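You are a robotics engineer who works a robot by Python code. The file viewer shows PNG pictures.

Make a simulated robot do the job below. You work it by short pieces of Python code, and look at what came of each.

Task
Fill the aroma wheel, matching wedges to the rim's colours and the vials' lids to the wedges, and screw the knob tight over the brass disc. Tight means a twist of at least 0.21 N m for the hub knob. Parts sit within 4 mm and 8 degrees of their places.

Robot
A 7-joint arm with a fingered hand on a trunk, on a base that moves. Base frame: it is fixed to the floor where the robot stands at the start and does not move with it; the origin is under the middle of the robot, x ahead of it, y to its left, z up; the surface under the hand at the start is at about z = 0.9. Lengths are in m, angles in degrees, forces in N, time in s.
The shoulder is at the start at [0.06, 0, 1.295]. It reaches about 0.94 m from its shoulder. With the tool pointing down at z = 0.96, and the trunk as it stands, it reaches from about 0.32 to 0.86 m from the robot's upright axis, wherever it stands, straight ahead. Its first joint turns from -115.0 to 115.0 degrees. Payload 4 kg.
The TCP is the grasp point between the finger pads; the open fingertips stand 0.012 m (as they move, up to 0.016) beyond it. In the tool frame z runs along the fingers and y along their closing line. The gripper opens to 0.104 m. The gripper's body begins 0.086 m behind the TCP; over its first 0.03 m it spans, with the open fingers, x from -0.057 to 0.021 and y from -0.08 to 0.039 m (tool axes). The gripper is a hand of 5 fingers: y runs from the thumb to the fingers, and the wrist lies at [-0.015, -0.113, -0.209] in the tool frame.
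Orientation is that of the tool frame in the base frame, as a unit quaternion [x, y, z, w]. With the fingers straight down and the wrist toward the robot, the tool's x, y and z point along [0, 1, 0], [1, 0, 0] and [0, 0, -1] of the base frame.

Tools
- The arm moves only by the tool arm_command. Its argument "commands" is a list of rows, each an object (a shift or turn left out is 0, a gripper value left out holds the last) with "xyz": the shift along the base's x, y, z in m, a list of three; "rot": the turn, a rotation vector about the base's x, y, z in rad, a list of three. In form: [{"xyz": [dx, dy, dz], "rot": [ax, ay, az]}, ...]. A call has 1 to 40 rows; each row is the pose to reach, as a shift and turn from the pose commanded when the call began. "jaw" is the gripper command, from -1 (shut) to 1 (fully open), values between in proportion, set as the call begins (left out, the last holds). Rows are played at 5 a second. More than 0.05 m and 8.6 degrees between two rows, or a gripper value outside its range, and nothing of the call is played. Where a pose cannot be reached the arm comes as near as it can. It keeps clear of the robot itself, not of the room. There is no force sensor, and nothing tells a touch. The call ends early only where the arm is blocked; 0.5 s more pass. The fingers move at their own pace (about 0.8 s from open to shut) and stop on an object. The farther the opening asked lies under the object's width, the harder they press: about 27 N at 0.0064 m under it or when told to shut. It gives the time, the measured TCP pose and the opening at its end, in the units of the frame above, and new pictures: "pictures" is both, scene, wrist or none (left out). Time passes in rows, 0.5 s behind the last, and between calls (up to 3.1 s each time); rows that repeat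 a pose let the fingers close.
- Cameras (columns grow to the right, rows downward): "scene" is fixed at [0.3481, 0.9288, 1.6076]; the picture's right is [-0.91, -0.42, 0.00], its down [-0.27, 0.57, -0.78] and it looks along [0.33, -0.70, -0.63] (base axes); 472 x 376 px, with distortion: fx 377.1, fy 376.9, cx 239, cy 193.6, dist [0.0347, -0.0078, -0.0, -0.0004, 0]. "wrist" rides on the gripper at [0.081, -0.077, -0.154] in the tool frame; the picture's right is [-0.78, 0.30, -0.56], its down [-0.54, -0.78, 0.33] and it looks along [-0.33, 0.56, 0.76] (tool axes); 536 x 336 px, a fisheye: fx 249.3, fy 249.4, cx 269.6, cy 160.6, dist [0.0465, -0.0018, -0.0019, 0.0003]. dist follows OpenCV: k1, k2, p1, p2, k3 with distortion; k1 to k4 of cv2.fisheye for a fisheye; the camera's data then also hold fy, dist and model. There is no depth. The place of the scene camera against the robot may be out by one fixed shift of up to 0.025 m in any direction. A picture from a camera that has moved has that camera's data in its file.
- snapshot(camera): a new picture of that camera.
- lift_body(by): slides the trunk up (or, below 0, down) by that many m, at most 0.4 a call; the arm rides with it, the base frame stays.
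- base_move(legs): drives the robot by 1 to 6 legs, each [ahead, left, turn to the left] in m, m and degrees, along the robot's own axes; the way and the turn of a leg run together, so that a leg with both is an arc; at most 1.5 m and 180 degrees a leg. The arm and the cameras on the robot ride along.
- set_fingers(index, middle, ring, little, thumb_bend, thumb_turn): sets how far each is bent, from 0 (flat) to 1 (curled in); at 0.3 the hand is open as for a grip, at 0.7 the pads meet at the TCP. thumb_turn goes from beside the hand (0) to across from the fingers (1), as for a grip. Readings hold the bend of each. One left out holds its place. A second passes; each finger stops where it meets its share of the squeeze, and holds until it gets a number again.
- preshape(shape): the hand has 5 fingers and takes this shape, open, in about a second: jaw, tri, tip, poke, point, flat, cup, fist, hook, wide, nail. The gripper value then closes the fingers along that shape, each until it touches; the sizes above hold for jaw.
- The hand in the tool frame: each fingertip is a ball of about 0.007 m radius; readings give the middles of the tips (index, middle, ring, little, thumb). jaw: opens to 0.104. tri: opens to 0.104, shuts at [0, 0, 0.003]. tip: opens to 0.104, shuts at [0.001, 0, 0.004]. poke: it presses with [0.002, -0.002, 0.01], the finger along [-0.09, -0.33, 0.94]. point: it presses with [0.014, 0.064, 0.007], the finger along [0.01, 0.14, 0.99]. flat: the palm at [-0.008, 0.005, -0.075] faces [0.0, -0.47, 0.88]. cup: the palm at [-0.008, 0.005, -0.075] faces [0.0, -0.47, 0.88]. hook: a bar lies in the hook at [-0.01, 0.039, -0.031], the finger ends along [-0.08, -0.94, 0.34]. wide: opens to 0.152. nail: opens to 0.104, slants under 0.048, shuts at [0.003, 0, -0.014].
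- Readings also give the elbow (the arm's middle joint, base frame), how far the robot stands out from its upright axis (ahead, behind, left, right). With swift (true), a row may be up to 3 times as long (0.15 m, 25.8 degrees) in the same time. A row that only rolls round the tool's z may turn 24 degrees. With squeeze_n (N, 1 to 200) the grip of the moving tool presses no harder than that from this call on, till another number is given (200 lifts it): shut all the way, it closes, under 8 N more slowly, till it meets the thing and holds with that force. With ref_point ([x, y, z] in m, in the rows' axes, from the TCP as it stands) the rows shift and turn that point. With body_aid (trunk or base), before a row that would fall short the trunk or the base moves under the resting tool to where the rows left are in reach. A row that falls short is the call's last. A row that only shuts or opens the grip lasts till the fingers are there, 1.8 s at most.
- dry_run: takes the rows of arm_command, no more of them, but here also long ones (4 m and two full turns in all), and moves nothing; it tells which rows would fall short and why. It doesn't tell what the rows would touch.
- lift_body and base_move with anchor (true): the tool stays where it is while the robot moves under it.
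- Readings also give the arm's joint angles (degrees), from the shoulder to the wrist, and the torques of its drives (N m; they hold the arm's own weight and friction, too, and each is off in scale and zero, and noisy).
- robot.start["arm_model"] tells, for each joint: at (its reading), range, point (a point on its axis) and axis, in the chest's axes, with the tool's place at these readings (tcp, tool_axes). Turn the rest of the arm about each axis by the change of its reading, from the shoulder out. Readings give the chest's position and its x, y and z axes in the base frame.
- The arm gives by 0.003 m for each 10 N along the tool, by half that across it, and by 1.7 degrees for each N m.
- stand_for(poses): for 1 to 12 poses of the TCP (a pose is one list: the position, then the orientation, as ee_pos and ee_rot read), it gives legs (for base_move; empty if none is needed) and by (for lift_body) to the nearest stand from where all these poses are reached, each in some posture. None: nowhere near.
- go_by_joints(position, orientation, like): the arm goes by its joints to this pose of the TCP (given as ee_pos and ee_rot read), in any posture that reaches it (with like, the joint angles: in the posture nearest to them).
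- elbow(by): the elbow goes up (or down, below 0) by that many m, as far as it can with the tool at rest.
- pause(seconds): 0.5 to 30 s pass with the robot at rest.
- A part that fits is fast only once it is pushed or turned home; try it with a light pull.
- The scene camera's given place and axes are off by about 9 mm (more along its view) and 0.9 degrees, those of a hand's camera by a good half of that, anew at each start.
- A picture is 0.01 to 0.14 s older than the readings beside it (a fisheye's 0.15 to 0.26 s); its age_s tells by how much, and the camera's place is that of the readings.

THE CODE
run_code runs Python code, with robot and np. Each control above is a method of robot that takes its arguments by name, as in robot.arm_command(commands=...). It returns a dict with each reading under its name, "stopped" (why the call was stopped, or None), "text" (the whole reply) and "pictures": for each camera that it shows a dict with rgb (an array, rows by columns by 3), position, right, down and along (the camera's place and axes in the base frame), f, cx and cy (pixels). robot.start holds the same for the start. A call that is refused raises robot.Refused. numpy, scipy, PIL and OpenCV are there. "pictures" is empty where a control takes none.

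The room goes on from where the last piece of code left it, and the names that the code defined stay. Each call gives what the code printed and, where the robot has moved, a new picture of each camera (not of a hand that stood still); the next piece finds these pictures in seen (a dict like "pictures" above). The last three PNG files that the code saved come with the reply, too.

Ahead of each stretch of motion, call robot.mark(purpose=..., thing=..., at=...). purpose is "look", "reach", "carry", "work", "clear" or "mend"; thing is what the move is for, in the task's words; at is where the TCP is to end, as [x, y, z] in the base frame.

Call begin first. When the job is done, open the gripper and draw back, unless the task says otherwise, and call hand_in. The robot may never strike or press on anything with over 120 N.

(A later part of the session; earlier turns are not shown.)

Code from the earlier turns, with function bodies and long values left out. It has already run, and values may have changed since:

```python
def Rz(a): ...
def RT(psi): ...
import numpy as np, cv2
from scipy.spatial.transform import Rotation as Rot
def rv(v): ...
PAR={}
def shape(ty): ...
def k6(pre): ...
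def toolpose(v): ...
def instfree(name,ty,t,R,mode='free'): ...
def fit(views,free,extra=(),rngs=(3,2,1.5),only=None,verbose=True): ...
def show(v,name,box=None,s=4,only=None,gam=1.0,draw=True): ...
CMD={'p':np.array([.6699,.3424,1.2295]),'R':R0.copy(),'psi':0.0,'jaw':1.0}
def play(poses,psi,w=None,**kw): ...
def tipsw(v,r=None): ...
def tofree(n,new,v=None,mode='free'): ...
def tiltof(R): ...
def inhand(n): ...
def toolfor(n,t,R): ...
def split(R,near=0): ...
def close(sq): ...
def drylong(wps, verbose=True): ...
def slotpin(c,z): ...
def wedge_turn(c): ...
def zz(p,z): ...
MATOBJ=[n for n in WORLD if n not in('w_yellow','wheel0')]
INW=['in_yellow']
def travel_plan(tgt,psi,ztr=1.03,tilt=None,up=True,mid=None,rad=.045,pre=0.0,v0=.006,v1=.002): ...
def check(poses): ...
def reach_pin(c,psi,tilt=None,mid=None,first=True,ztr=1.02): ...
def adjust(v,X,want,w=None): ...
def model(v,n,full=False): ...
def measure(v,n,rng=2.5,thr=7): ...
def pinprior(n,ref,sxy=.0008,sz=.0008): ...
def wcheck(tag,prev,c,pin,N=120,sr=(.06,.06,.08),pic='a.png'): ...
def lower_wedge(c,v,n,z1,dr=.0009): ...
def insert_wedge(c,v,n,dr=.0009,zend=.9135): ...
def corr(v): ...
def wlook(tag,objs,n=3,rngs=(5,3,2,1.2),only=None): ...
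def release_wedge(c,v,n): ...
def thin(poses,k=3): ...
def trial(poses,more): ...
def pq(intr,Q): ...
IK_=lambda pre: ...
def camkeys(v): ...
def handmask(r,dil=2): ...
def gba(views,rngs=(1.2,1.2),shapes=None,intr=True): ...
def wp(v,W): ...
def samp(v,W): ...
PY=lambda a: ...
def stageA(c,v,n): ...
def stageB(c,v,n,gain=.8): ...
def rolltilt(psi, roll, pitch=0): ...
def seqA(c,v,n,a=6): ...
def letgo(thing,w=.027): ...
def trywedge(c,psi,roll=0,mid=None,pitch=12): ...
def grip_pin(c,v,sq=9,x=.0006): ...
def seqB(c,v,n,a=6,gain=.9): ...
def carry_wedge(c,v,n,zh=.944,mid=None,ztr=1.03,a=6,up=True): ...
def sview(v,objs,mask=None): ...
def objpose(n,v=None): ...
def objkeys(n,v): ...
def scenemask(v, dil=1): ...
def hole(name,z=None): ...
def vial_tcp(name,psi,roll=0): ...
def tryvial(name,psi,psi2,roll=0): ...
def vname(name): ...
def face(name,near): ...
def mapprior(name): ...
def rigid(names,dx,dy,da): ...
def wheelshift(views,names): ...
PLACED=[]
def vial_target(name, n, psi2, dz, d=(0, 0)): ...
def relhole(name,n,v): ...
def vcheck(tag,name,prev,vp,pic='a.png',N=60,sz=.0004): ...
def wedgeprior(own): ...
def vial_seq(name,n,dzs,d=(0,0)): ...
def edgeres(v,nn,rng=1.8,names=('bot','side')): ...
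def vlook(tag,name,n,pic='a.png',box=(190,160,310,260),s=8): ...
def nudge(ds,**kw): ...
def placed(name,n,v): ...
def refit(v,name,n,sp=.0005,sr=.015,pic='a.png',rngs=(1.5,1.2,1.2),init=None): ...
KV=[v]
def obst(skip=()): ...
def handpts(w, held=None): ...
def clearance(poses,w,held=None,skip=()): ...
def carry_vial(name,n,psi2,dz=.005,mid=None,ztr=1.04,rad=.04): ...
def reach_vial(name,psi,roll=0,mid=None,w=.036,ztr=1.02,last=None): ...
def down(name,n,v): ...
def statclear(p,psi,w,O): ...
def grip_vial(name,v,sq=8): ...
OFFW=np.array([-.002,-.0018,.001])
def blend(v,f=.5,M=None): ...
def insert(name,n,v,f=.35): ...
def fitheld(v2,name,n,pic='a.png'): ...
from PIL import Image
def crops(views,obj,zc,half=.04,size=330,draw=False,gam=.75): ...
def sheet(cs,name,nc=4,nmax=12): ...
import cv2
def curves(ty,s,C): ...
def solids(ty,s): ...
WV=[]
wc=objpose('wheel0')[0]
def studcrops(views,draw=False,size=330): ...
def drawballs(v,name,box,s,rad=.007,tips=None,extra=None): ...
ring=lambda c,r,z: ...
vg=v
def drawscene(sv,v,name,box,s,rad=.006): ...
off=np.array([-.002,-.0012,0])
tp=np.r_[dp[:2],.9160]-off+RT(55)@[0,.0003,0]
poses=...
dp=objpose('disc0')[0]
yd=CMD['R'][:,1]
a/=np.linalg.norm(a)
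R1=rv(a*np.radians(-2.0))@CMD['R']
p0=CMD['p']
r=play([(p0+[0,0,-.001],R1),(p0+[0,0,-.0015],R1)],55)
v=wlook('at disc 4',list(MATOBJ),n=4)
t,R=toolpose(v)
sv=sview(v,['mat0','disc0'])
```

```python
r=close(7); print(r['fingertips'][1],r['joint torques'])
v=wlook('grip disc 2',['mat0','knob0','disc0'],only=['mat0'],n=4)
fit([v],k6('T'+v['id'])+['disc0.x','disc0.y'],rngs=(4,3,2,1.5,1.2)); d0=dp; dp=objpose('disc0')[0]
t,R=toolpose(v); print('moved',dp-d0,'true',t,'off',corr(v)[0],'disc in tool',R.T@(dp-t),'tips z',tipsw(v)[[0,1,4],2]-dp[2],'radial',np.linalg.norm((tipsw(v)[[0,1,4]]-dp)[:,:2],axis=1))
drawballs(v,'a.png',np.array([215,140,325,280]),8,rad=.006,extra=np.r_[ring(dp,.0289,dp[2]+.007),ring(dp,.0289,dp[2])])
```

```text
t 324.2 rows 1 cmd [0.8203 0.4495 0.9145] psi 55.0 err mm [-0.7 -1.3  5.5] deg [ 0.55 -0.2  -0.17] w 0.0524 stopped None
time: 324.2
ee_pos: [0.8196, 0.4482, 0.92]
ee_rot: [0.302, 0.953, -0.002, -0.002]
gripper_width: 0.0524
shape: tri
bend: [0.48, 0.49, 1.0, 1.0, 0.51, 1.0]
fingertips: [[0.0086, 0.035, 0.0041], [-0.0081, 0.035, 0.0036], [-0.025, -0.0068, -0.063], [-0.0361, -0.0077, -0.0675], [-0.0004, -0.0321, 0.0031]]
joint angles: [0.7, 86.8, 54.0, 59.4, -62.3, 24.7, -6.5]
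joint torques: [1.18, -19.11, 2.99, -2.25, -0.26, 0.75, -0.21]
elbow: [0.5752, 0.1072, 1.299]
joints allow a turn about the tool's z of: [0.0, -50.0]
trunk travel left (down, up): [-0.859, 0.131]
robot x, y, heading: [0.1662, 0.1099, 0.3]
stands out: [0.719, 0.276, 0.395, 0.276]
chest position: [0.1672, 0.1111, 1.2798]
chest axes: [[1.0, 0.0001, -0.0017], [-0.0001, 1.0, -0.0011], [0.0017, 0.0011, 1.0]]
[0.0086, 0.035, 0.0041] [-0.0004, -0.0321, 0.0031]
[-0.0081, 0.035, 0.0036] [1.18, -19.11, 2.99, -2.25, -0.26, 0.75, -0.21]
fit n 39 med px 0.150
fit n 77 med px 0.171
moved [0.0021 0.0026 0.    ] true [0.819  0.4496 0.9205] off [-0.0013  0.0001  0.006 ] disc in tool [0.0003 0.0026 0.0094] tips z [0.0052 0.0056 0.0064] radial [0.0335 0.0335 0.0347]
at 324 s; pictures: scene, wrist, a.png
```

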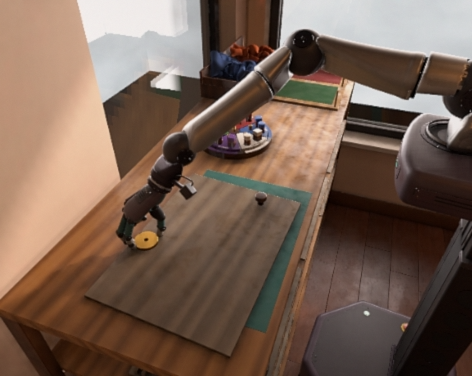

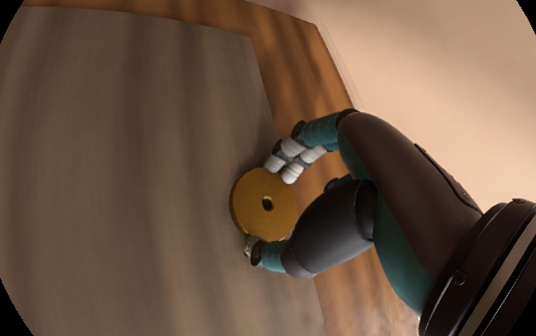

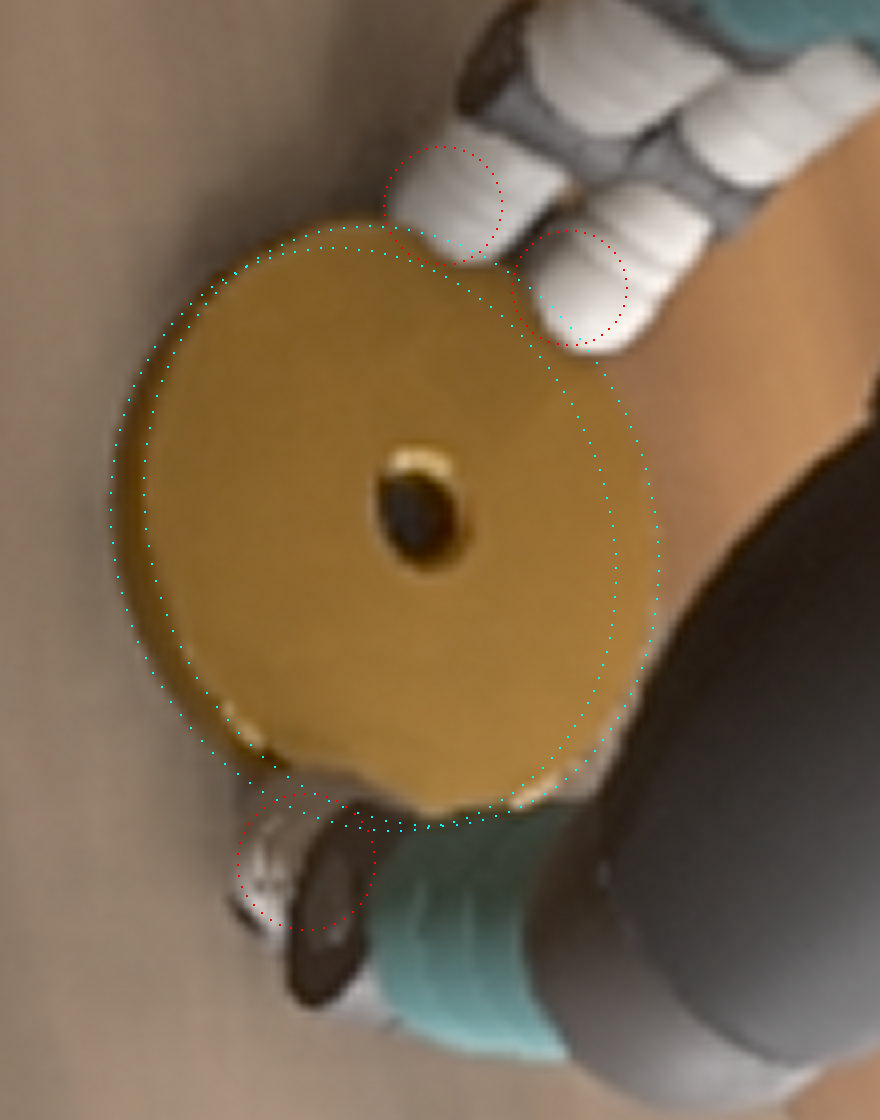

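```python
vg=v; tofree('disc0','hd',v,'hand'); print(inhand('hd'))
robot.mark(purpose='carry',thing='brass disc',at=[wc[0],wc[1],.9445])
r=nudge([(0,0,3),(0,0,6),(0,0,10),(0,0,13),(0,0,14)]); print(np.array(r['fingertips'])[[0,1,4]],r['joint torques'])
v=wlook('lift disc',['mat0','knob0','hd'],only=['mat0','knob0']); edgeres(v,'hd'); print(toolpose(v)[0])
show(v,'a.png',(200,130,340,290),7,gam=.7)
```

```text
(array([0.0003, 0.0026, 0.0094]), array([[-0.8177,  0.5757,  0.0035],
       [ 0.5756,  0.8177, -0.0044],
       [-0.0053, -0.0016, -1.    ]]))
t 325.8 rows 5 cmd [0.8203 0.4495 0.9285] psi 55.0 err mm [-1.5 -1.7 -0.8] deg [-0.22  0.04 -0.17] w 0.033 stopped None
[[ 0.008   0.0209  0.003 ]
 [-0.009   0.0236  0.003 ]
 [ 0.0011 -0.0183  0.0022]] [0.12, -24.46, 6.65, -3.9, -0.02, -0.97, 0.08]
fit n 42 med px 0.318
bot-4:-0.4(2) bot-3:0.6(3) bot3:-0.4(1) bot4:-1.6(1) hole-4:-0.1(1) hole2:0.3(1) hole3:1.4(1) hole4:0.3(1) top-3:-0.6(2) top-2:0.2(1)
[0.8178 0.4484 0.9287]
at 327 s; pictures: scene, wrist, a.png
```

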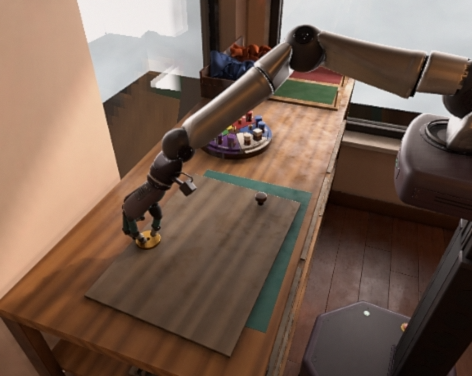

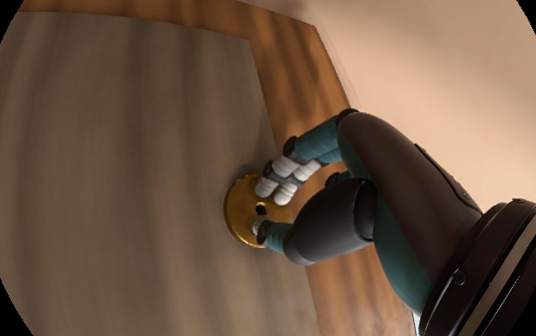

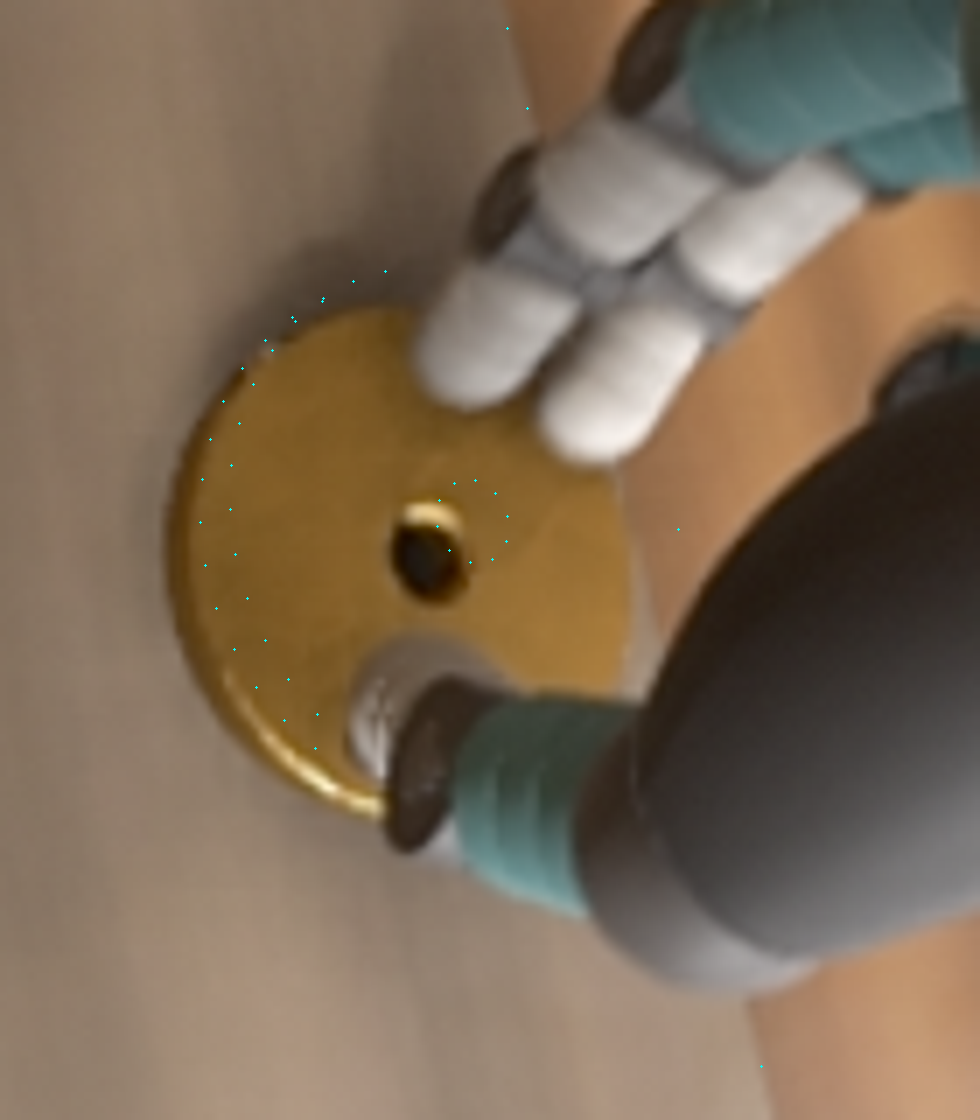

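```python
v['objs']=['mat0','knob0','disc0']; d0=dp
fit([v],['disc0.x','disc0.y'],only=['disc0'],rngs=(6,4,3,2,1.5,1.2)); dp=objpose('disc0')[0]; print('disc',dp,'moved',(dp-d0)*1e3); edgeres(v,'disc0')
s=shape('mat'); tm,Rm=objpose('mat0'); print(s,tm,tiltof(Rm))
ks=list(s); cor=np.array([tm+Rm@[i*s[ks[0]],j*s[ks[1]],0] for i in(1,-1) for j in(1,-1)]); print(cor)
byid={x['id']:x for x in KV+WV}
print(list(byid))
c0=cor[np.argmax(cor[:,0]-cor[:,1])]
ims=[]
for k in('102v','97v','w98','w66','86v','w58'):
    if k not in byid: continue
    vv=byid[k]; c=wp(vv,c0+[-.008,-.02,0])[0].round(); h=40
    a=np.array(Image.fromarray((255*(np.clip(vv['img'],0,255)/255)**.8).astype(np.uint8)).transform((480,480),Image.EXTENT,(c[0]-h,c[1]-h,c[0]+h,c[1]+h),Image.BICUBIC))
    for W,col in((c0,(0,255,255)),(c0-[0,0,.0061],(255,0,0))):
        x,y=((wp(vv,W)[0]+.5-c+h)*6).round().astype(int); a[y-1:y+2,x-1:x+2]=col
    cv2.putText(a,'%s %d %d'%(k,c[0]-h,c[1]-h),(4,16),0,.5,(255,255,0),1); ims.append((0,a))
sheet(ims,'a.png',nc=3)
```

```text
fit n 47 med px 0.249
disc [0.8176 0.4479 0.9112] moved [-2.5786 -3.9413  0.    ]
bot-4:-0.2(2) bot-3:-0.1(5) bot2:0.2(1) bot3:0.5(5) bot4:0.3(3) hole-4:-0.6(1) hole-3:0.2(1) hole-2:0.3(1) hole-1:0.2(1) hole0:-0.4(2) hole1:-1.0(1) hole2:-0.4(1) hole3:-0.1(1) hole4:-0.2(1) top-4:0.1(2) top-3:0.2(5) top-2:-0.3(2) top0:0.5(4) top3:0.0(5) top4:0.1(3)
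{'a': np.float64(0.16913870229593958), 'b': np.float64(0.23953023111519509)} [0.6859 0.3897 0.9112] (array([-0.,  0.]), np.float64(1.8607765489116002))
[[0.8471 0.6346 0.9112]
 [0.8627 0.1558 0.9112]
 [0.509  0.6236 0.9112]
 [0.5246 0.1448 0.9112]]
['70v', '71v', '81v', '82v', '86v', '87v', '91v', '92v', '97v', '98v', '102v', '103v', '108v', '109v', '113v', '114v', 'w53', 'w55', 'w58', 'w61', 'w63', 'w66', 'w68', 'w71', 'w74', 'w77', 'w79', 'w82', 'w84', 'w87', 'w89', 'w92', 'w93', 'w95', 'w98', 'w100', 'w103', 'w106', 'w109', 'w111', 'w114', 'w116']
at 327 s; pictures: a.png
```

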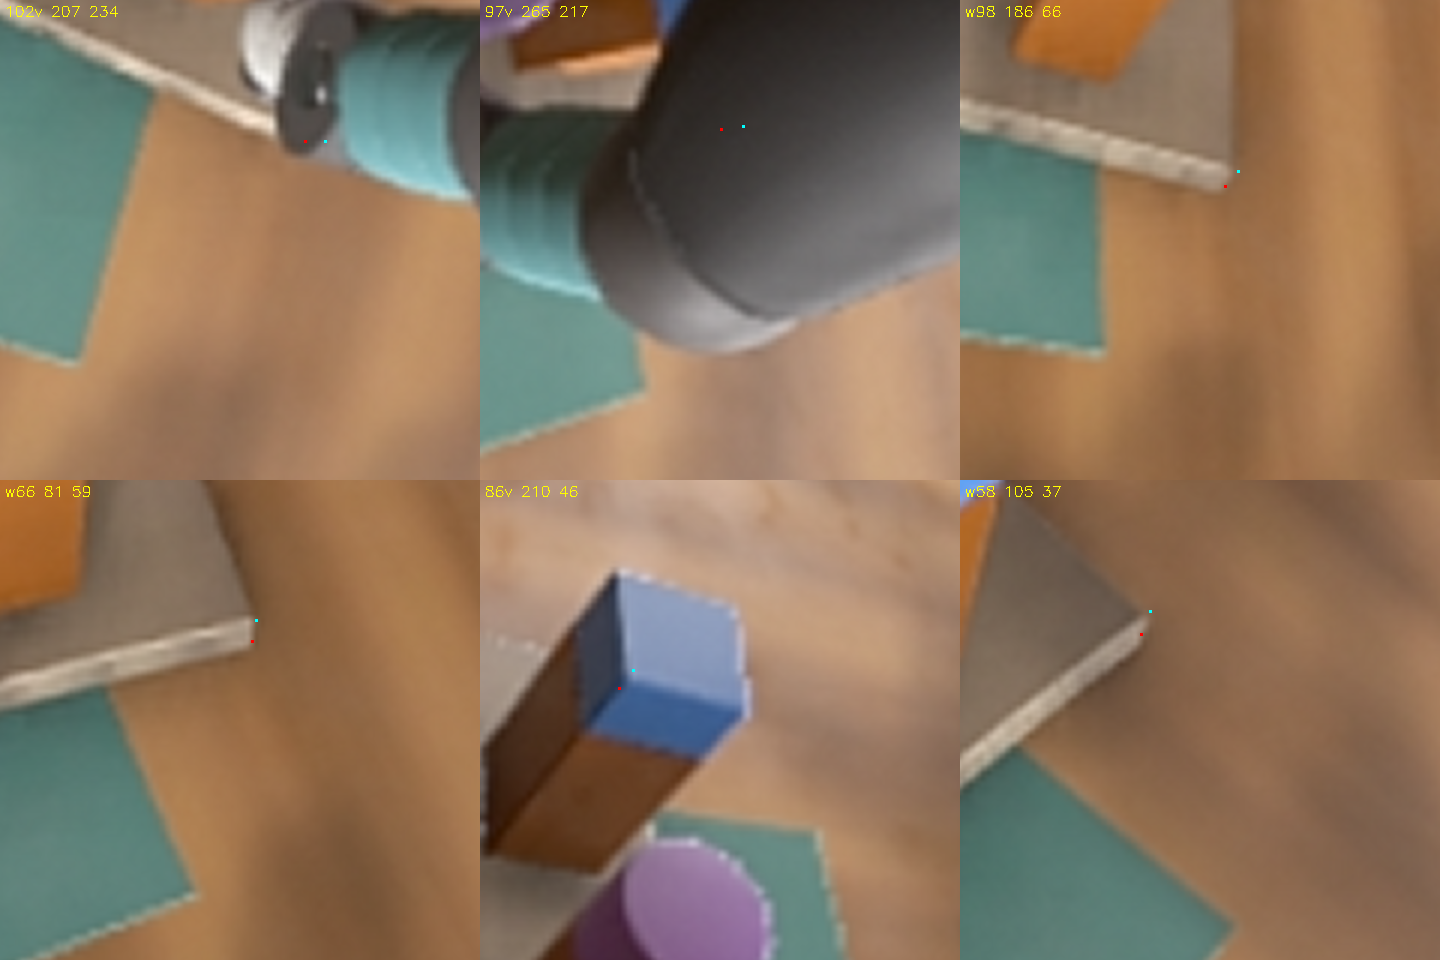

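```python
corner=np.array([.8620,.1552,dp[2]]); DT=corner+Rm@[-.011,.011,0]; print(DT)
def RP(psi,pitch):   # pitch>0: finger side up
    R=RT(psi); a=np.cross(R[:,1],[0,0,1.]); return rv(a/np.linalg.norm(a)*np.radians(pitch))@R
u=(DT-dp)/np.linalg.norm(DT-dp); off=np.array([-.002,-.0012,.001]); ZP=.9225
p0=CMD['p']; c=np.r_[dp[:2],ZP]-off
ps=np.linspace(55,92,6)[1:]; zs=[.932,.934,.934,.932,.927]
poses=[(np.r_[(p0+(c-p0)*f)[:2],z],RP(s_,-.85)) for s_,z,f in zip(ps,zs,np.linspace(.2,1,5))]
poses+=[(c+[0,0,.001],RP(92,-.85))]+[(c+u*d,RP(92,-.85)) for d in(.002,.006,.013,.024,.036,.044,.047)]
full=poses+[(c+u*d,RP(92,-.85)) for d in np.linspace(.08,.288,7)]+[(np.r_[DT[:2],.92],RP(s_,0)) for s_ in np.linspace(84,38,7)]
assert check(full)
robot.mark(purpose='mend',thing='brass disc',at=[DT[0],DT[1],.918])
r=play(poses,92,w=.067); print(np.array(r['fingertips'])[[0,1,4]],r['joint torques'],r['joint angles'])
def disclook(tag,guess,pic='a.png'):
    global dp
    PAR['disc0.x'],PAR['disc0.y']=guess[:2]
    v=wlook(tag,['mat0','knob0','disc0'],only=['mat0','knob0'])
    fit([v],['disc0.x','disc0.y'],only=['disc0'],rngs=(6,4,3,2,1.5),verbose=False); fit([v],k6('T'+v['id'])+['disc0.x','disc0.y'],rngs=(1.5,1.2)); dp=objpose('disc0')[0]
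    t,R=toolpose(v); print('disc',dp,'true',t,'off',corr(v)[0],'disc in tool',R.T@(dp-t),'tips z',tipsw(v)[[0,1,4],2]-dp[2],'radial',np.linalg.norm((tipsw(v)[[0,1,4]]-dp)[:,:2],axis=1))
    if pic: show(v,pic,(170,110,370,310),5,gam=.7)
    return v
v=disclook('slide 1',CMD['p']+off-u*.006)
```

```text
[0.8506 0.1658 0.9112]
t 329.9 rows 13 cmd [0.8251 0.4024 0.9215] psi 92.0 err mm [-1.8 -1.   1.2] deg [-0.18  0.01 -0.17] w 0.0693 stopped None
[[ 0.0079  0.0409  0.004 ]
 [-0.0081  0.0414  0.0046]
 [ 0.0004 -0.0419  0.0034]] [1.01, -26.01, 5.63, -1.33, 0.34, -0.4, 0.02] [4.1, 98.0, 76.0, 41.4, -50.1, 56.9, -69.1]
fit n 23 med px 0.257
fit n 74 med px 0.191
disc [0.8207 0.4099 0.9112] true [0.8228 0.4014 0.9232] off [-0.0023 -0.001   0.0017] disc in tool [0.0018 0.0088 0.0118] tips z [0.0073 0.0067 0.0093] radial [0.0328 0.0342 0.0506]
at 330 s; pictures: scene, wrist, a.png
```

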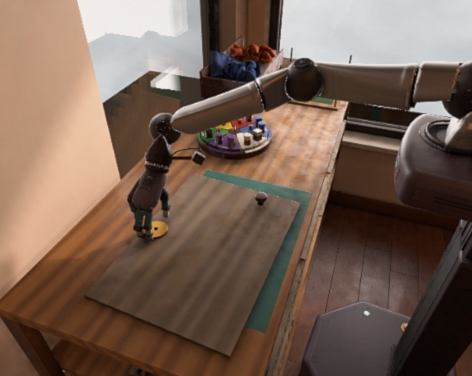

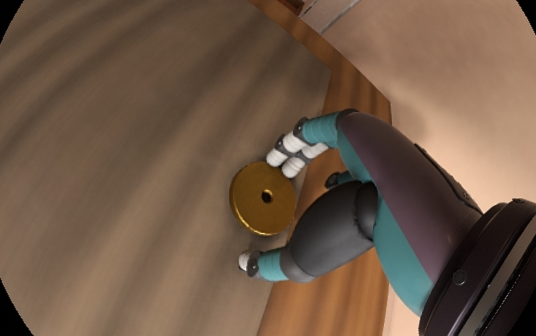

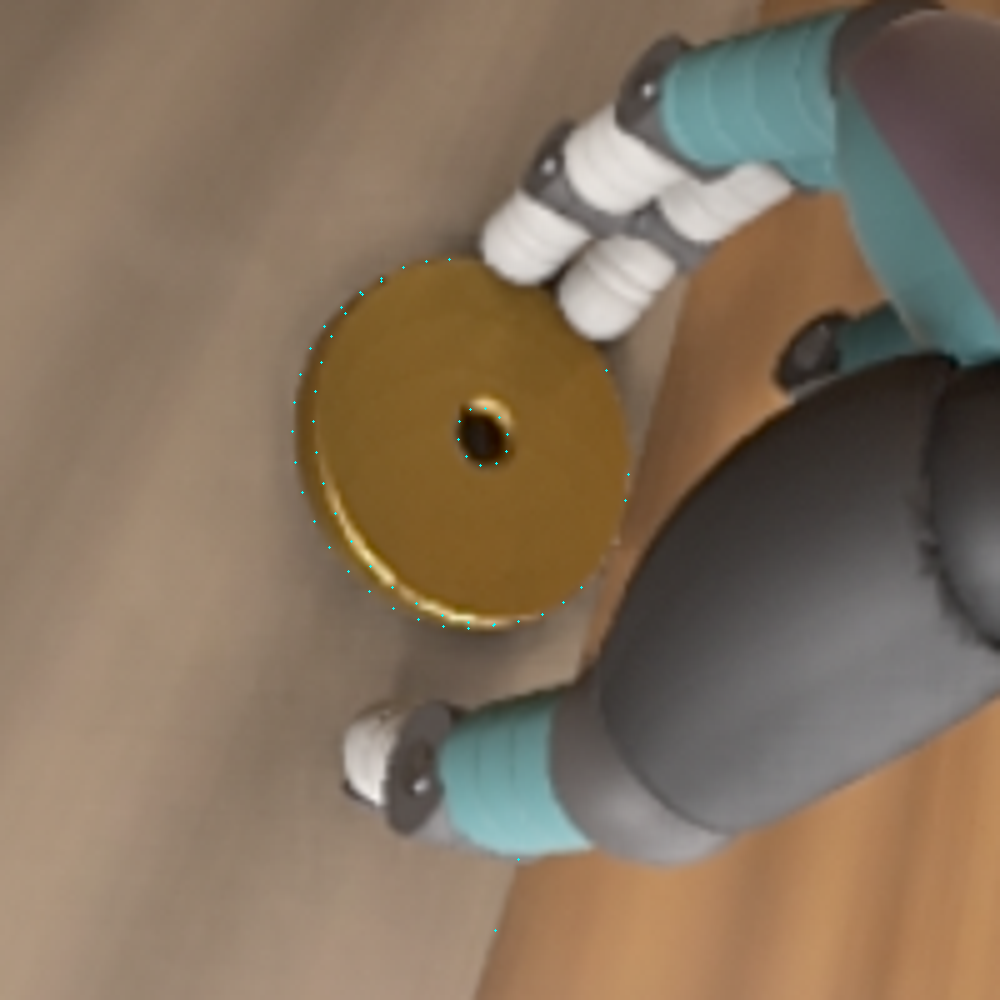

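```python
off=np.array([-.002,-.0015,.0014]); end=np.r_[(DT+[0,.0015,0]-RT(92)@[.001,.0085,0])[:2],.9226]-off; p0=CMD['p']; L=np.linalg.norm(end-p0)
ds=np.cumsum([.004,.01,.017]+[.024]*20); ds=list(ds[ds<L-.045])+[L-.034,L-.019,L-.009,L-.003,L]; print(np.diff(np.r_[0,ds]).round(3))
poses=[(p0+(end-p0)*d/L,RP(92,-.85)) for d in ds]; assert check(poses)
r=play(poses,92); print(np.array(r['fingertips'])[[0,1,4]],r['joint torques'],r['joint angles'])
v=disclook('slide 2',DT); print('inside the corner by',Rm.T@(dp-corner))
```

```text
[0.004 0.01  0.017 0.024 0.024 0.024 0.024 0.024 0.024 0.035 0.015 0.01  0.006 0.003]
t 334.0 rows 14 cmd [0.8539 0.1604 0.9212] psi 92.0 err mm [-1.  -1.5  0.7] deg [-0.18  0.01 -0.17] w 0.0703 stopped None
[[ 0.0092  0.0408  0.0043]
 [-0.0096  0.0406  0.0042]
 [ 0.0004 -0.0419  0.0034]] [0.47, -25.86, 5.39, -1.04, 0.55, -0.1, 0.04] [24.5, 98.8, 77.2, 38.2, -47.9, 70.8, -89.1]
fit n 84 med px 0.130
fit n 133 med px 0.157
disc [0.8528 0.1651 0.9112] true [0.8525 0.1577 0.9223] off [-0.0015 -0.0027  0.0011] disc in tool [-0.0006  0.0076  0.011 ] tips z [0.0062 0.0063 0.0085] radial [0.0347 0.0343 0.0494]
inside the corner by [-0.0089  0.0102  0.    ]
at 334 s; pictures: scene, wrist, a.png
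```

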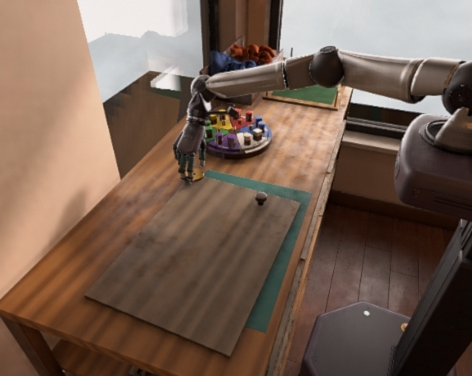

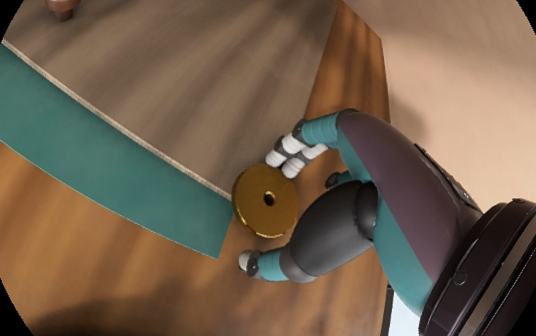

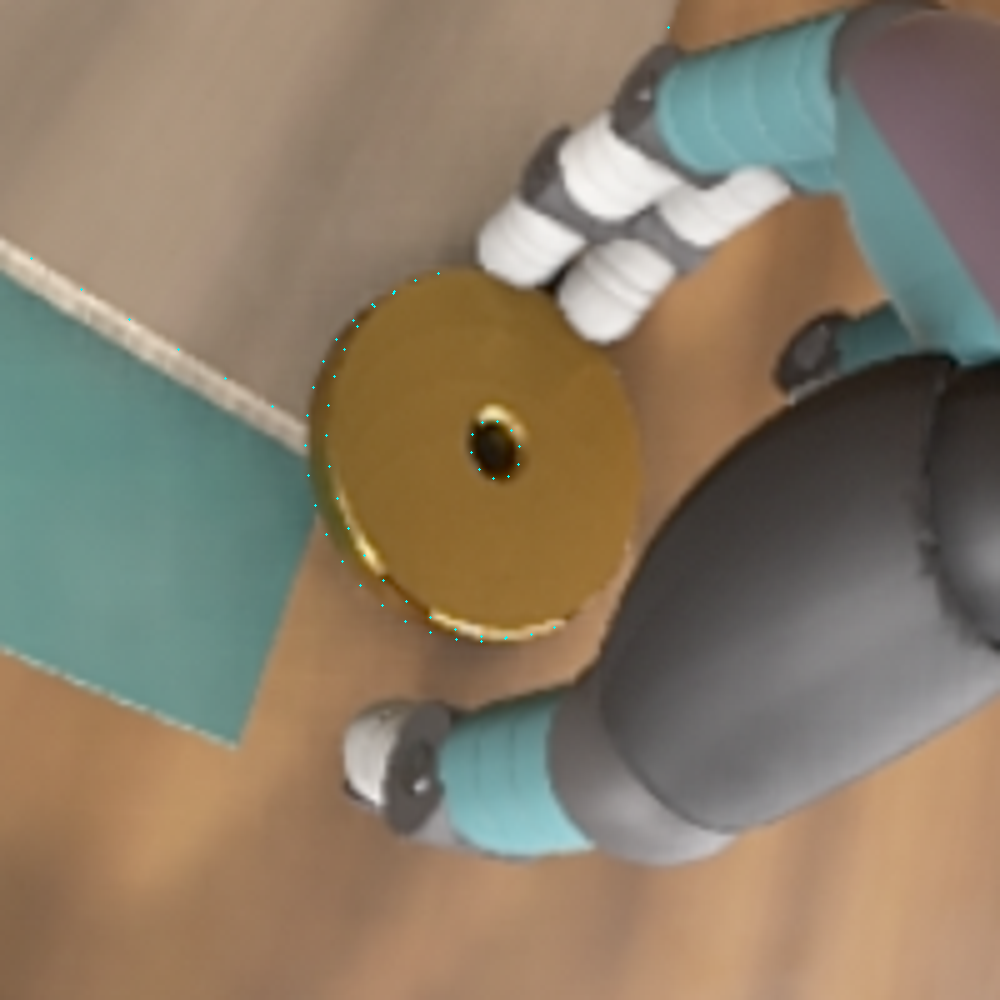

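```python
off=np.array([-.0018,-.0016,.0012]); p0=CMD['p']; c=np.r_[dp[:2],.9240]-off
ps=[92,85,77,69,61,53,45,42,42,42]; poses=[]
for i,s_ in enumerate(ps):
    p=c.copy()
    if i==0: p[:2]=p0[:2]+(c-p0)[:2]*.8
    if i>=7: p[2]=[.9215,.9182,.9172][i-7]-off[2]
    poses.append((p,RP(s_,-.85+1.45*min(1,i/6))))
assert check(poses)
robot.mark(purpose='reach',thing='brass disc',at=[dp[0],dp[1],.9172])
r=play(poses,42); print(np.array(r['fingertips'])[[0,1,4]],r['joint torques'],r['joint angles'])
v=disclook('corner',dp); print('inside the corner by',Rm.T@(dp-corner))
```

```text
t 336.5 rows 10 cmd [0.8546 0.1667 0.916 ] psi 42.0 err mm [ 0.2 -2.7  0.4] deg [-0.27 -0.11  0.1 ] w 0.0687 stopped None
[[ 0.0091  0.0409  0.0037]
 [-0.0096  0.0406  0.0042]
 [ 0.0004 -0.0419  0.0034]] [-0.24, -22.65, 7.47, -2.78, 0.17, -0.85, -0.01] [34.1, 86.9, 58.0, 70.8, -60.7, 24.7, -21.3]
fit n 33 med px 0.089
fit n 77 med px 0.118
disc [0.853  0.1657 0.9112] true [0.8538 0.1651 0.9168] off [-0.0008 -0.0015  0.0008] disc in tool [ 0.001  -0.0003  0.0056] tips z [0.0023 0.0018 0.0018] radial [0.042  0.0422 0.0416]
inside the corner by [-0.0087  0.0108  0.    ]
at 336 s; pictures: scene, wrist, a.png
```

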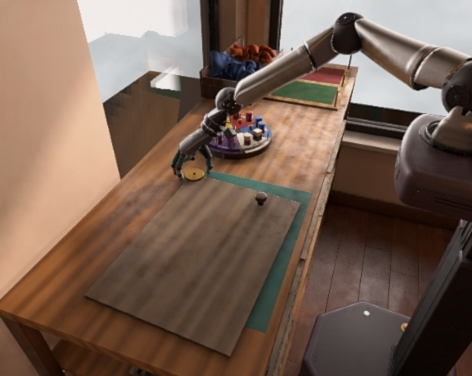

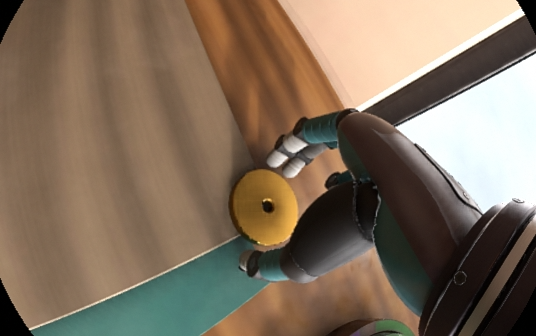

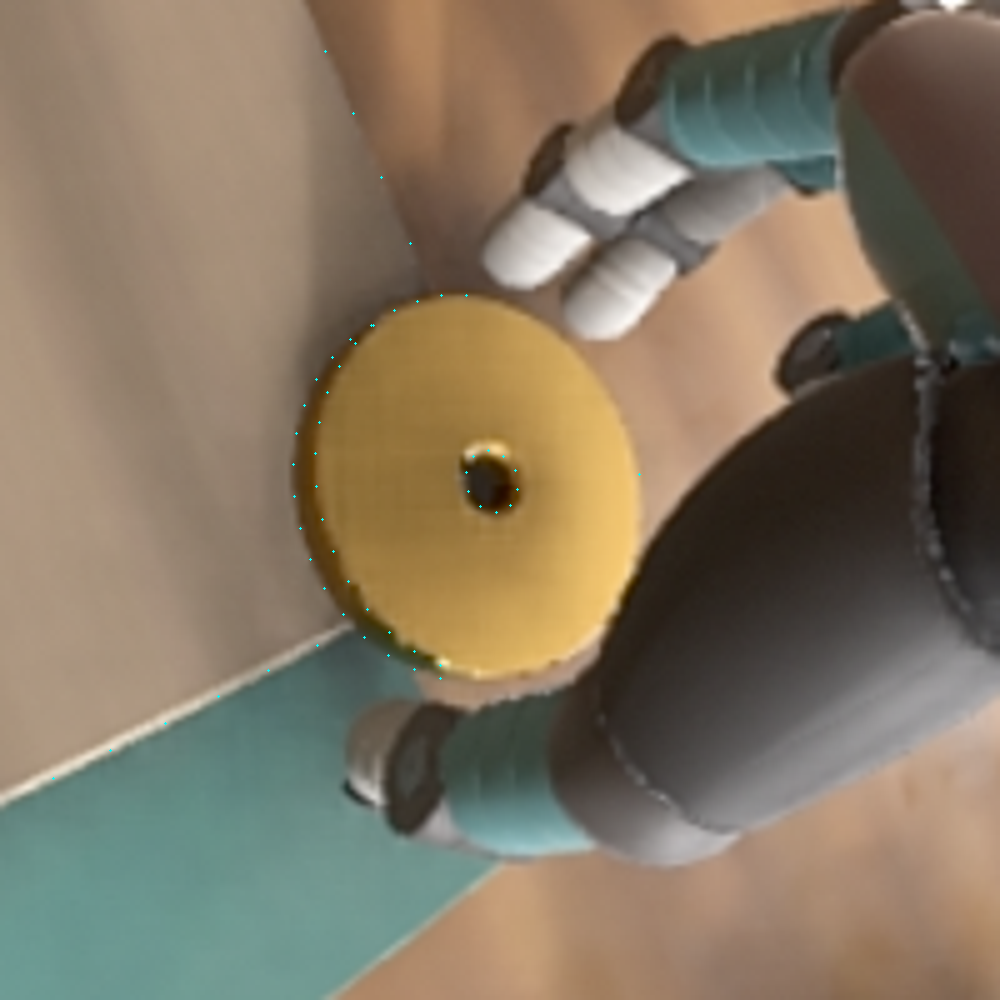

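```python
r=play([(CMD['p']+CMD['R']@[.0004,0,.0004],CMD['R'])],42,w=0,squeeze_n=10); print(np.array(r['fingertips'])[[0,1,4]],r['joint torques'])
v=disclook('grip disc 3',dp); print('inside the corner by',Rm.T@(dp-corner))
```

```text
t 338.1 rows 1 cmd [0.8543 0.167  0.9156] psi 42.0 err mm [ 0.2 -2.5  0.4] deg [-0.12 -0.05  0.1 ] w 0.0496 stopped None
[[ 0.0092  0.031   0.004 ]
 [-0.0094  0.0307  0.0046]
 [ 0.     -0.0341  0.0021]] [0.08, -23.4, 7.79, -2.86, 0.12, -1.09, 0.07]
fit n 31 med px 0.097
fit n 66 med px 0.142
disc [0.8517 0.165  0.9112] true [0.8531 0.1654 0.9161] off [-0.0013 -0.0016  0.0005] disc in tool [ 0.0007 -0.0013  0.0049] tips z [0.0012 0.0006 0.0025] radial [0.0334 0.0335 0.0328]
inside the corner by [-0.01    0.0102  0.    ]
at 338 s; pictures: scene, wrist, a.png
```

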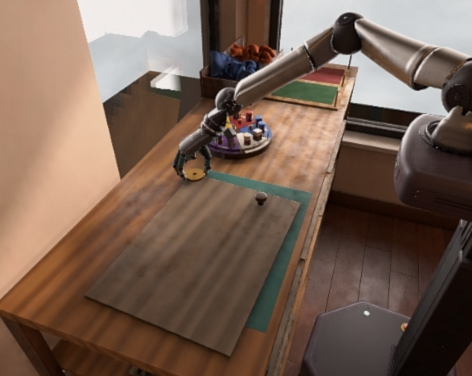

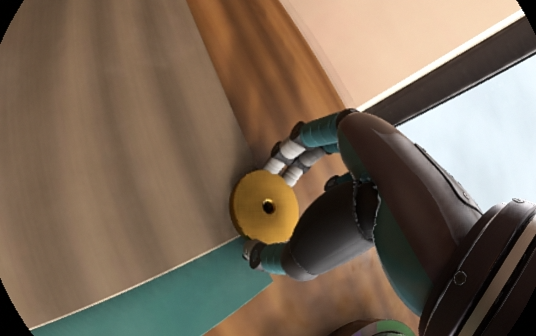

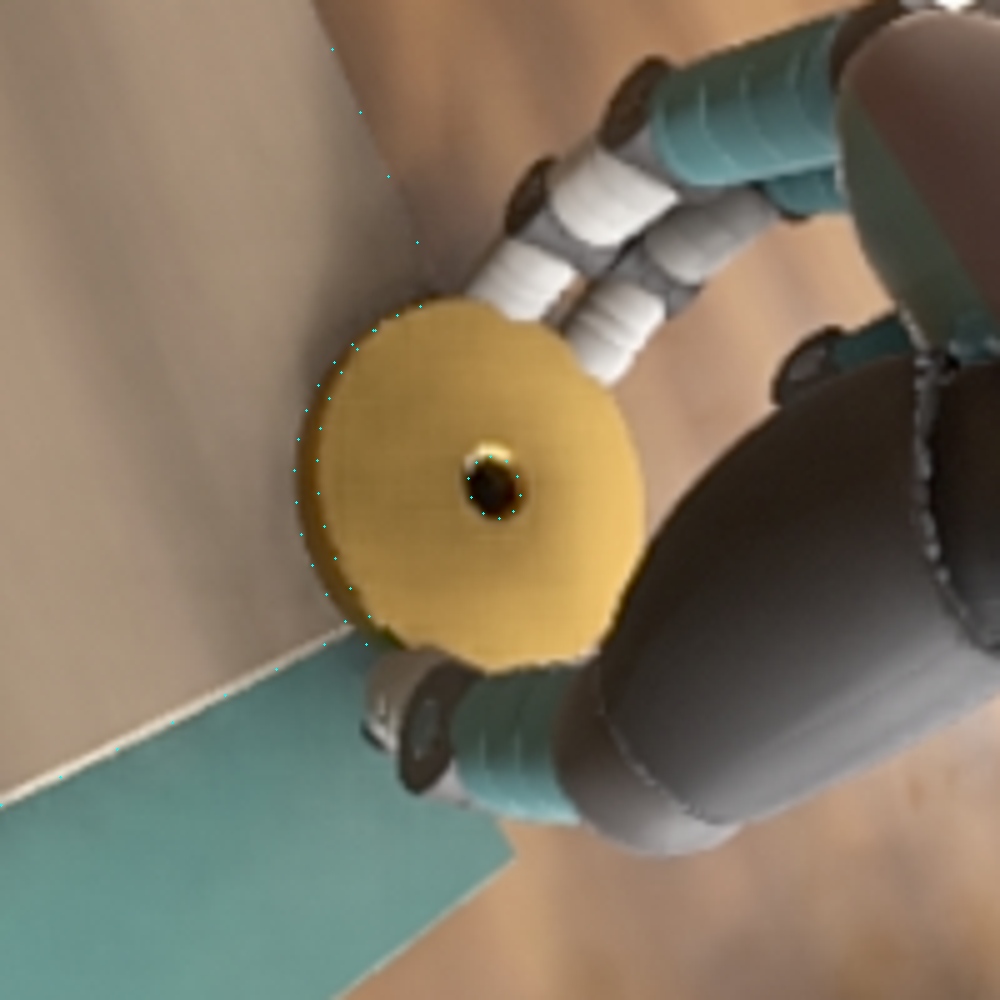

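```python
vg=v; tofree('disc0','hd',v,'hand'); print(inhand('hd'))
robot.mark(purpose='carry',thing='brass disc',at=[wc[0],wc[1],.941])
r=nudge([(0,0,3),(0,0,8),(0,0,13),(0,0,15)]); print(np.array(r['fingertips'])[[0,1,4]],r['joint torques'])
v=wlook('lift disc',['mat0','knob0','hd'],only=['mat0','knob0']); edgeres(v,'hd'); print(toolpose(v)[0])
show(v,'a.png',(200,130,340,290),7,gam=.7)
```

```text
(array([ 0.0007, -0.0013,  0.0049]), array([[-0.6704,  0.742 , -0.0012],
       [ 0.742 ,  0.6704,  0.0091],
       [ 0.0075,  0.0052, -1.    ]]))
t 339.6 rows 4 cmd [0.8543 0.167  0.9306] psi 42.0 err mm [-0.6 -2.2 -0.3] deg [-0.12 -0.05  0.1 ] w 0.049 stopped None
[[ 0.0092  0.031   0.004 ]
 [-0.0094  0.0307  0.0046]
 [ 0.     -0.0341  0.0021]] [-0.11, -23.24, 8.22, -3.06, 0.19, -1.04, 0.04]
fit n 35 med px 0.116
bot-4:-0.7(3) bot-3:0.6(4) bot3:-0.3(3) bot4:-0.2(3) hole-4:-0.5(1) hole-3:-0.4(1) hole-2:0.6(1) hole-1:0.1(2) hole0:-1.1(1) hole1:-0.9(1) hole2:-0.8(1) hole3:-0.3(2) top-4:0.3(3) top-3:0.3(4) top-2:0.5(1) top3:0.1(2) top4:0.3(3)
[0.8529 0.1658 0.9303]
at 340 s; pictures: scene, wrist, a.png
```

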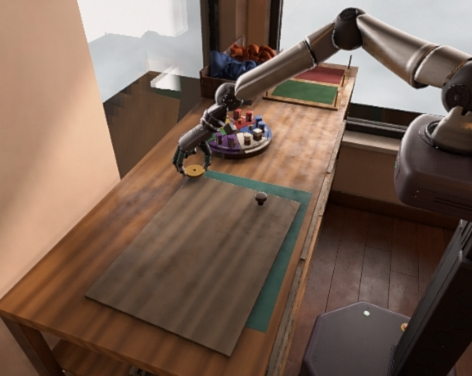

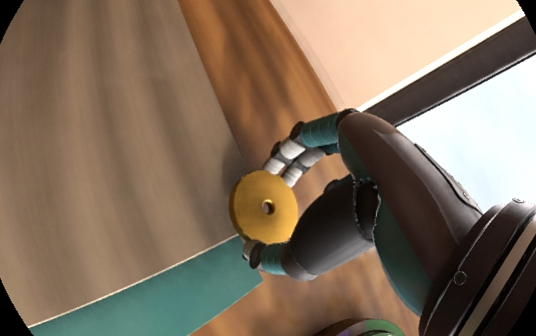

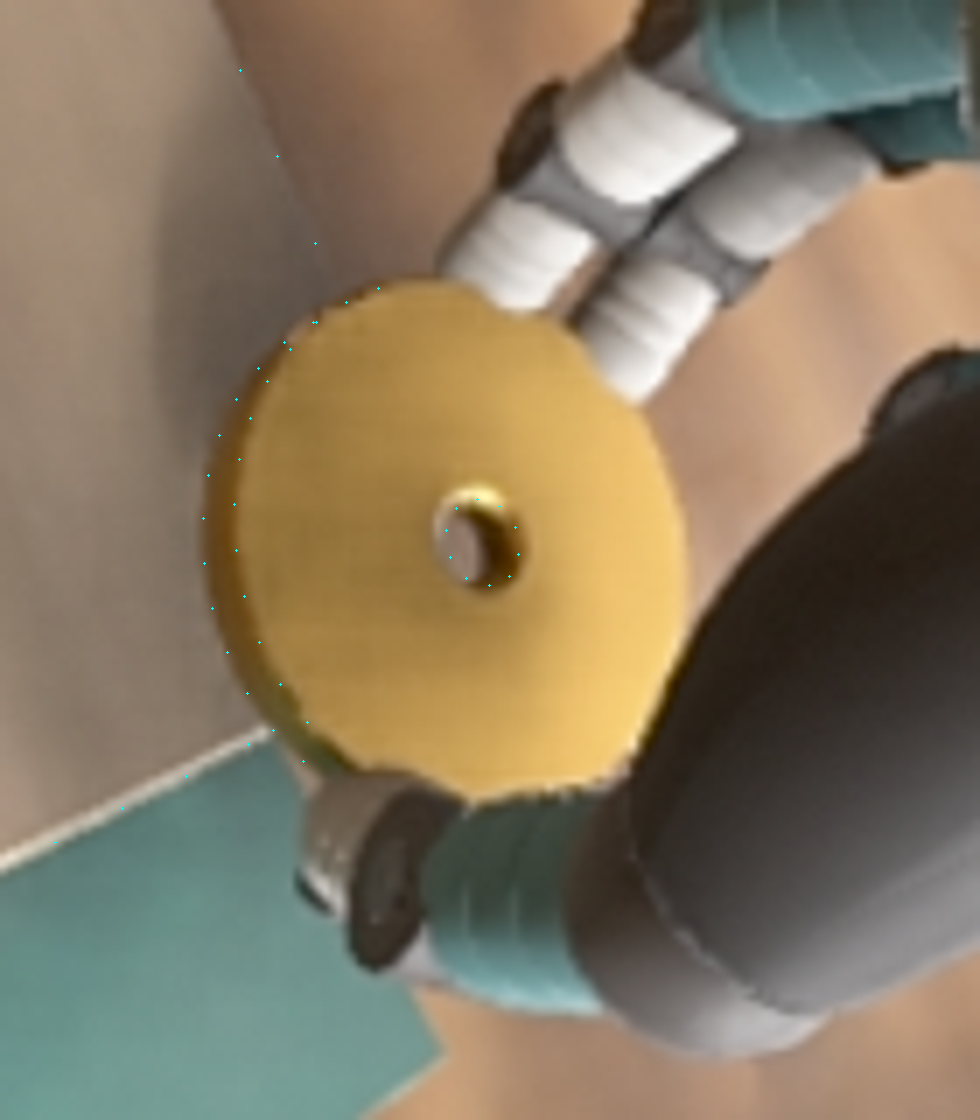

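```python
MATOBJ.remove('disc0')
ZST=wc[2]+shape('wheel')['th']; print(ZST)
def disc_target(n,z,d=(0,0),psi=65.8):
    th_,Rh=inhand(n); s0,_=split(Rh.T); return np.r_[wc[:2]+d,z],Rz(psi-s0)
def drefit(v,n,sp=.0007,sr=.02,rngs=(1.5,1.2,1.2)):
    m='r'+v['id']; t0,R0=inhand(n); instfree(m,'disc',t0,R0,'hand'); v['objs']=[o for o in v['objs'] if o not in(n,m)]+[m]
    pr=lambda:np.r_[(inhand(m)[0]-t0)/[sp,sp,sp*.6],Rot.from_matrix(R0.T@inhand(m)[1]).as_rotvec()/[sr,sr,.001]]
    fit([v],k6(m),extra=[(pr,k6(m))],only=[m],rngs=rngs,verbose=False); t,R=inhand(m)
    print('shift',((t-t0)*1e3).round(2),'rot',np.degrees(Rot.from_matrix(R@R0.T).as_rotvec()).round(1)); edgeres(v,m); return m
def dlook(tag,n,pic='a.png',ref=True):
    objs=['wheel0']+INW+PLACED; v=wlook(tag,objs+[n],only=objs)
    if ref: n=drefit(v,n)
    t,R=objpose(n,v); v['e']=t-np.r_[wc[:2],ZST]; print('underside - stud top',(v['e']*1e3).round(2),'tilt',tiltof(R)[0].round(1),'tool-cmd',(corr(v)[0]*1e3).round(1),np.array(v['r']['fingertips'])[[0,1,4]].ravel(),v['r']['joint torques'])
    if pic: show(v,pic,(205,140,335,280),7,gam=.8)
    return v,n
n=drefit(v,'hd')
tt,Rt=toolfor(n,*disc_target(n,ZST+.005)); psi,tl=split(Rt,65.8)
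poses=travel_plan(tt-OFFW,psi,1.015,tl,v0=.01,rad=.035); assert check(poses)
print(np.array([p for p,R in poses]).round(3))
clearance(poses,.056)
```

```text
0.9512348095957188
shift [-0.13 -0.37  0.03] rot [0.3 0.5 0. ]
bot-4:-0.8(3) bot-3:0.0(4) bot3:0.1(2) bot4:-0.2(3) hole-4:-0.6(1) hole-3:-0.8(1) hole-2:0.1(1) hole-1:-0.2(2) hole0:-0.7(1) hole1:-0.5(1) hole2:-0.3(1) hole3:0.1(2) top-4:0.1(3) top-3:-0.1(4) top-2:-0.0(1) top3:0.4(2) top4:0.3(3)
[[ 0.854  0.167  0.94 ]
 [ 0.854  0.167  0.963]
 [ 0.854  0.163  1.   ]
 [ 0.853  0.126  1.015]
 [ 0.851  0.084  1.015]
 [ 0.85   0.042  1.015]
 [ 0.848  0.     1.015]
 [ 0.846 -0.041  1.015]
 [ 0.845 -0.081  1.006]
 [ 0.845 -0.088  0.978]
 [ 0.845 -0.088  0.962]
 [ 0.845 -0.088  0.96 ]]
clearance 23.0 mm ('p_vs_blue', array([ 0.843, -0.089,  0.961]))
at 340 s; pictures: scene, wrist
```

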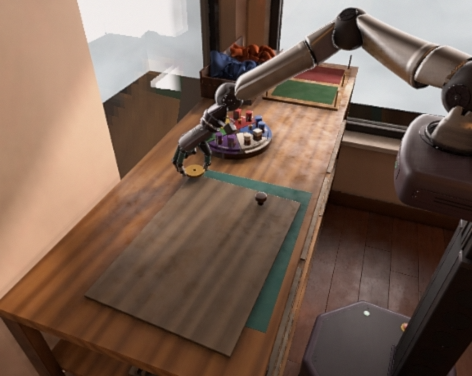

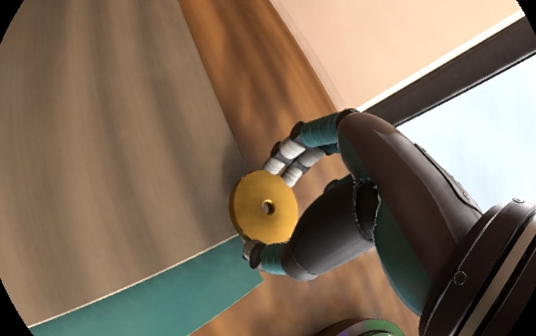

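```python
pe,Re=poses[-1]; poses=poses[:-2]+[(pe+[0,0,.007],Re),(pe+[0,0,.0015],Re),(pe,Re)]
robot.mark(purpose='carry',thing='brass disc',at=[wc[0],wc[1],.941])
r=play(poses,psi); print(r['joint angles'])
v,n=dlook('hover disc',n)
```

```text
t 343.1 rows 13 cmd [ 0.8447 -0.0877  0.9602] psi 65.8 err mm [-0.8 -2.5  0.7] deg [-0.22  0.04  0.07] w 0.049 stopped None
[46.0, 95.8, 78.2, 36.1, -45.3, 71.6, -86.6]
fit n 712 med px 0.301
shift [ 0.61 -0.22  0.13] rot [ 0.1 -0.  -0. ]
bot-4:-0.1(3) bot-3:-0.1(4) bot3:0.3(1) bot4:-0.0(3) hole-4:-1.0(1) hole-3:1.9(1) hole-2:-0.2(1) hole-1:0.5(2) hole0:-0.9(1) hole1:-0.8(1) hole2:0.6(1) hole3:-0.6(2) top-4:1.1(3) top-3:-0.1(4) top-2:0.1(1) top0:0.0(1) top3:-0.0(2) top4:-0.1(3)
underside - stud top [-0.23  0.42  4.02] tilt [-0.3  0.1] tool-cmd [-1.6 -1.4  0.1] [ 0.0092  0.031   0.004  -0.0094  0.0303  0.0046  0.001  -0.0333  0.003 ] [0.51, -27.72, 5.8, -0.96, 0.88, -0.22, 0.08]
at 343 s; pictures: scene, wrist, a.png
```

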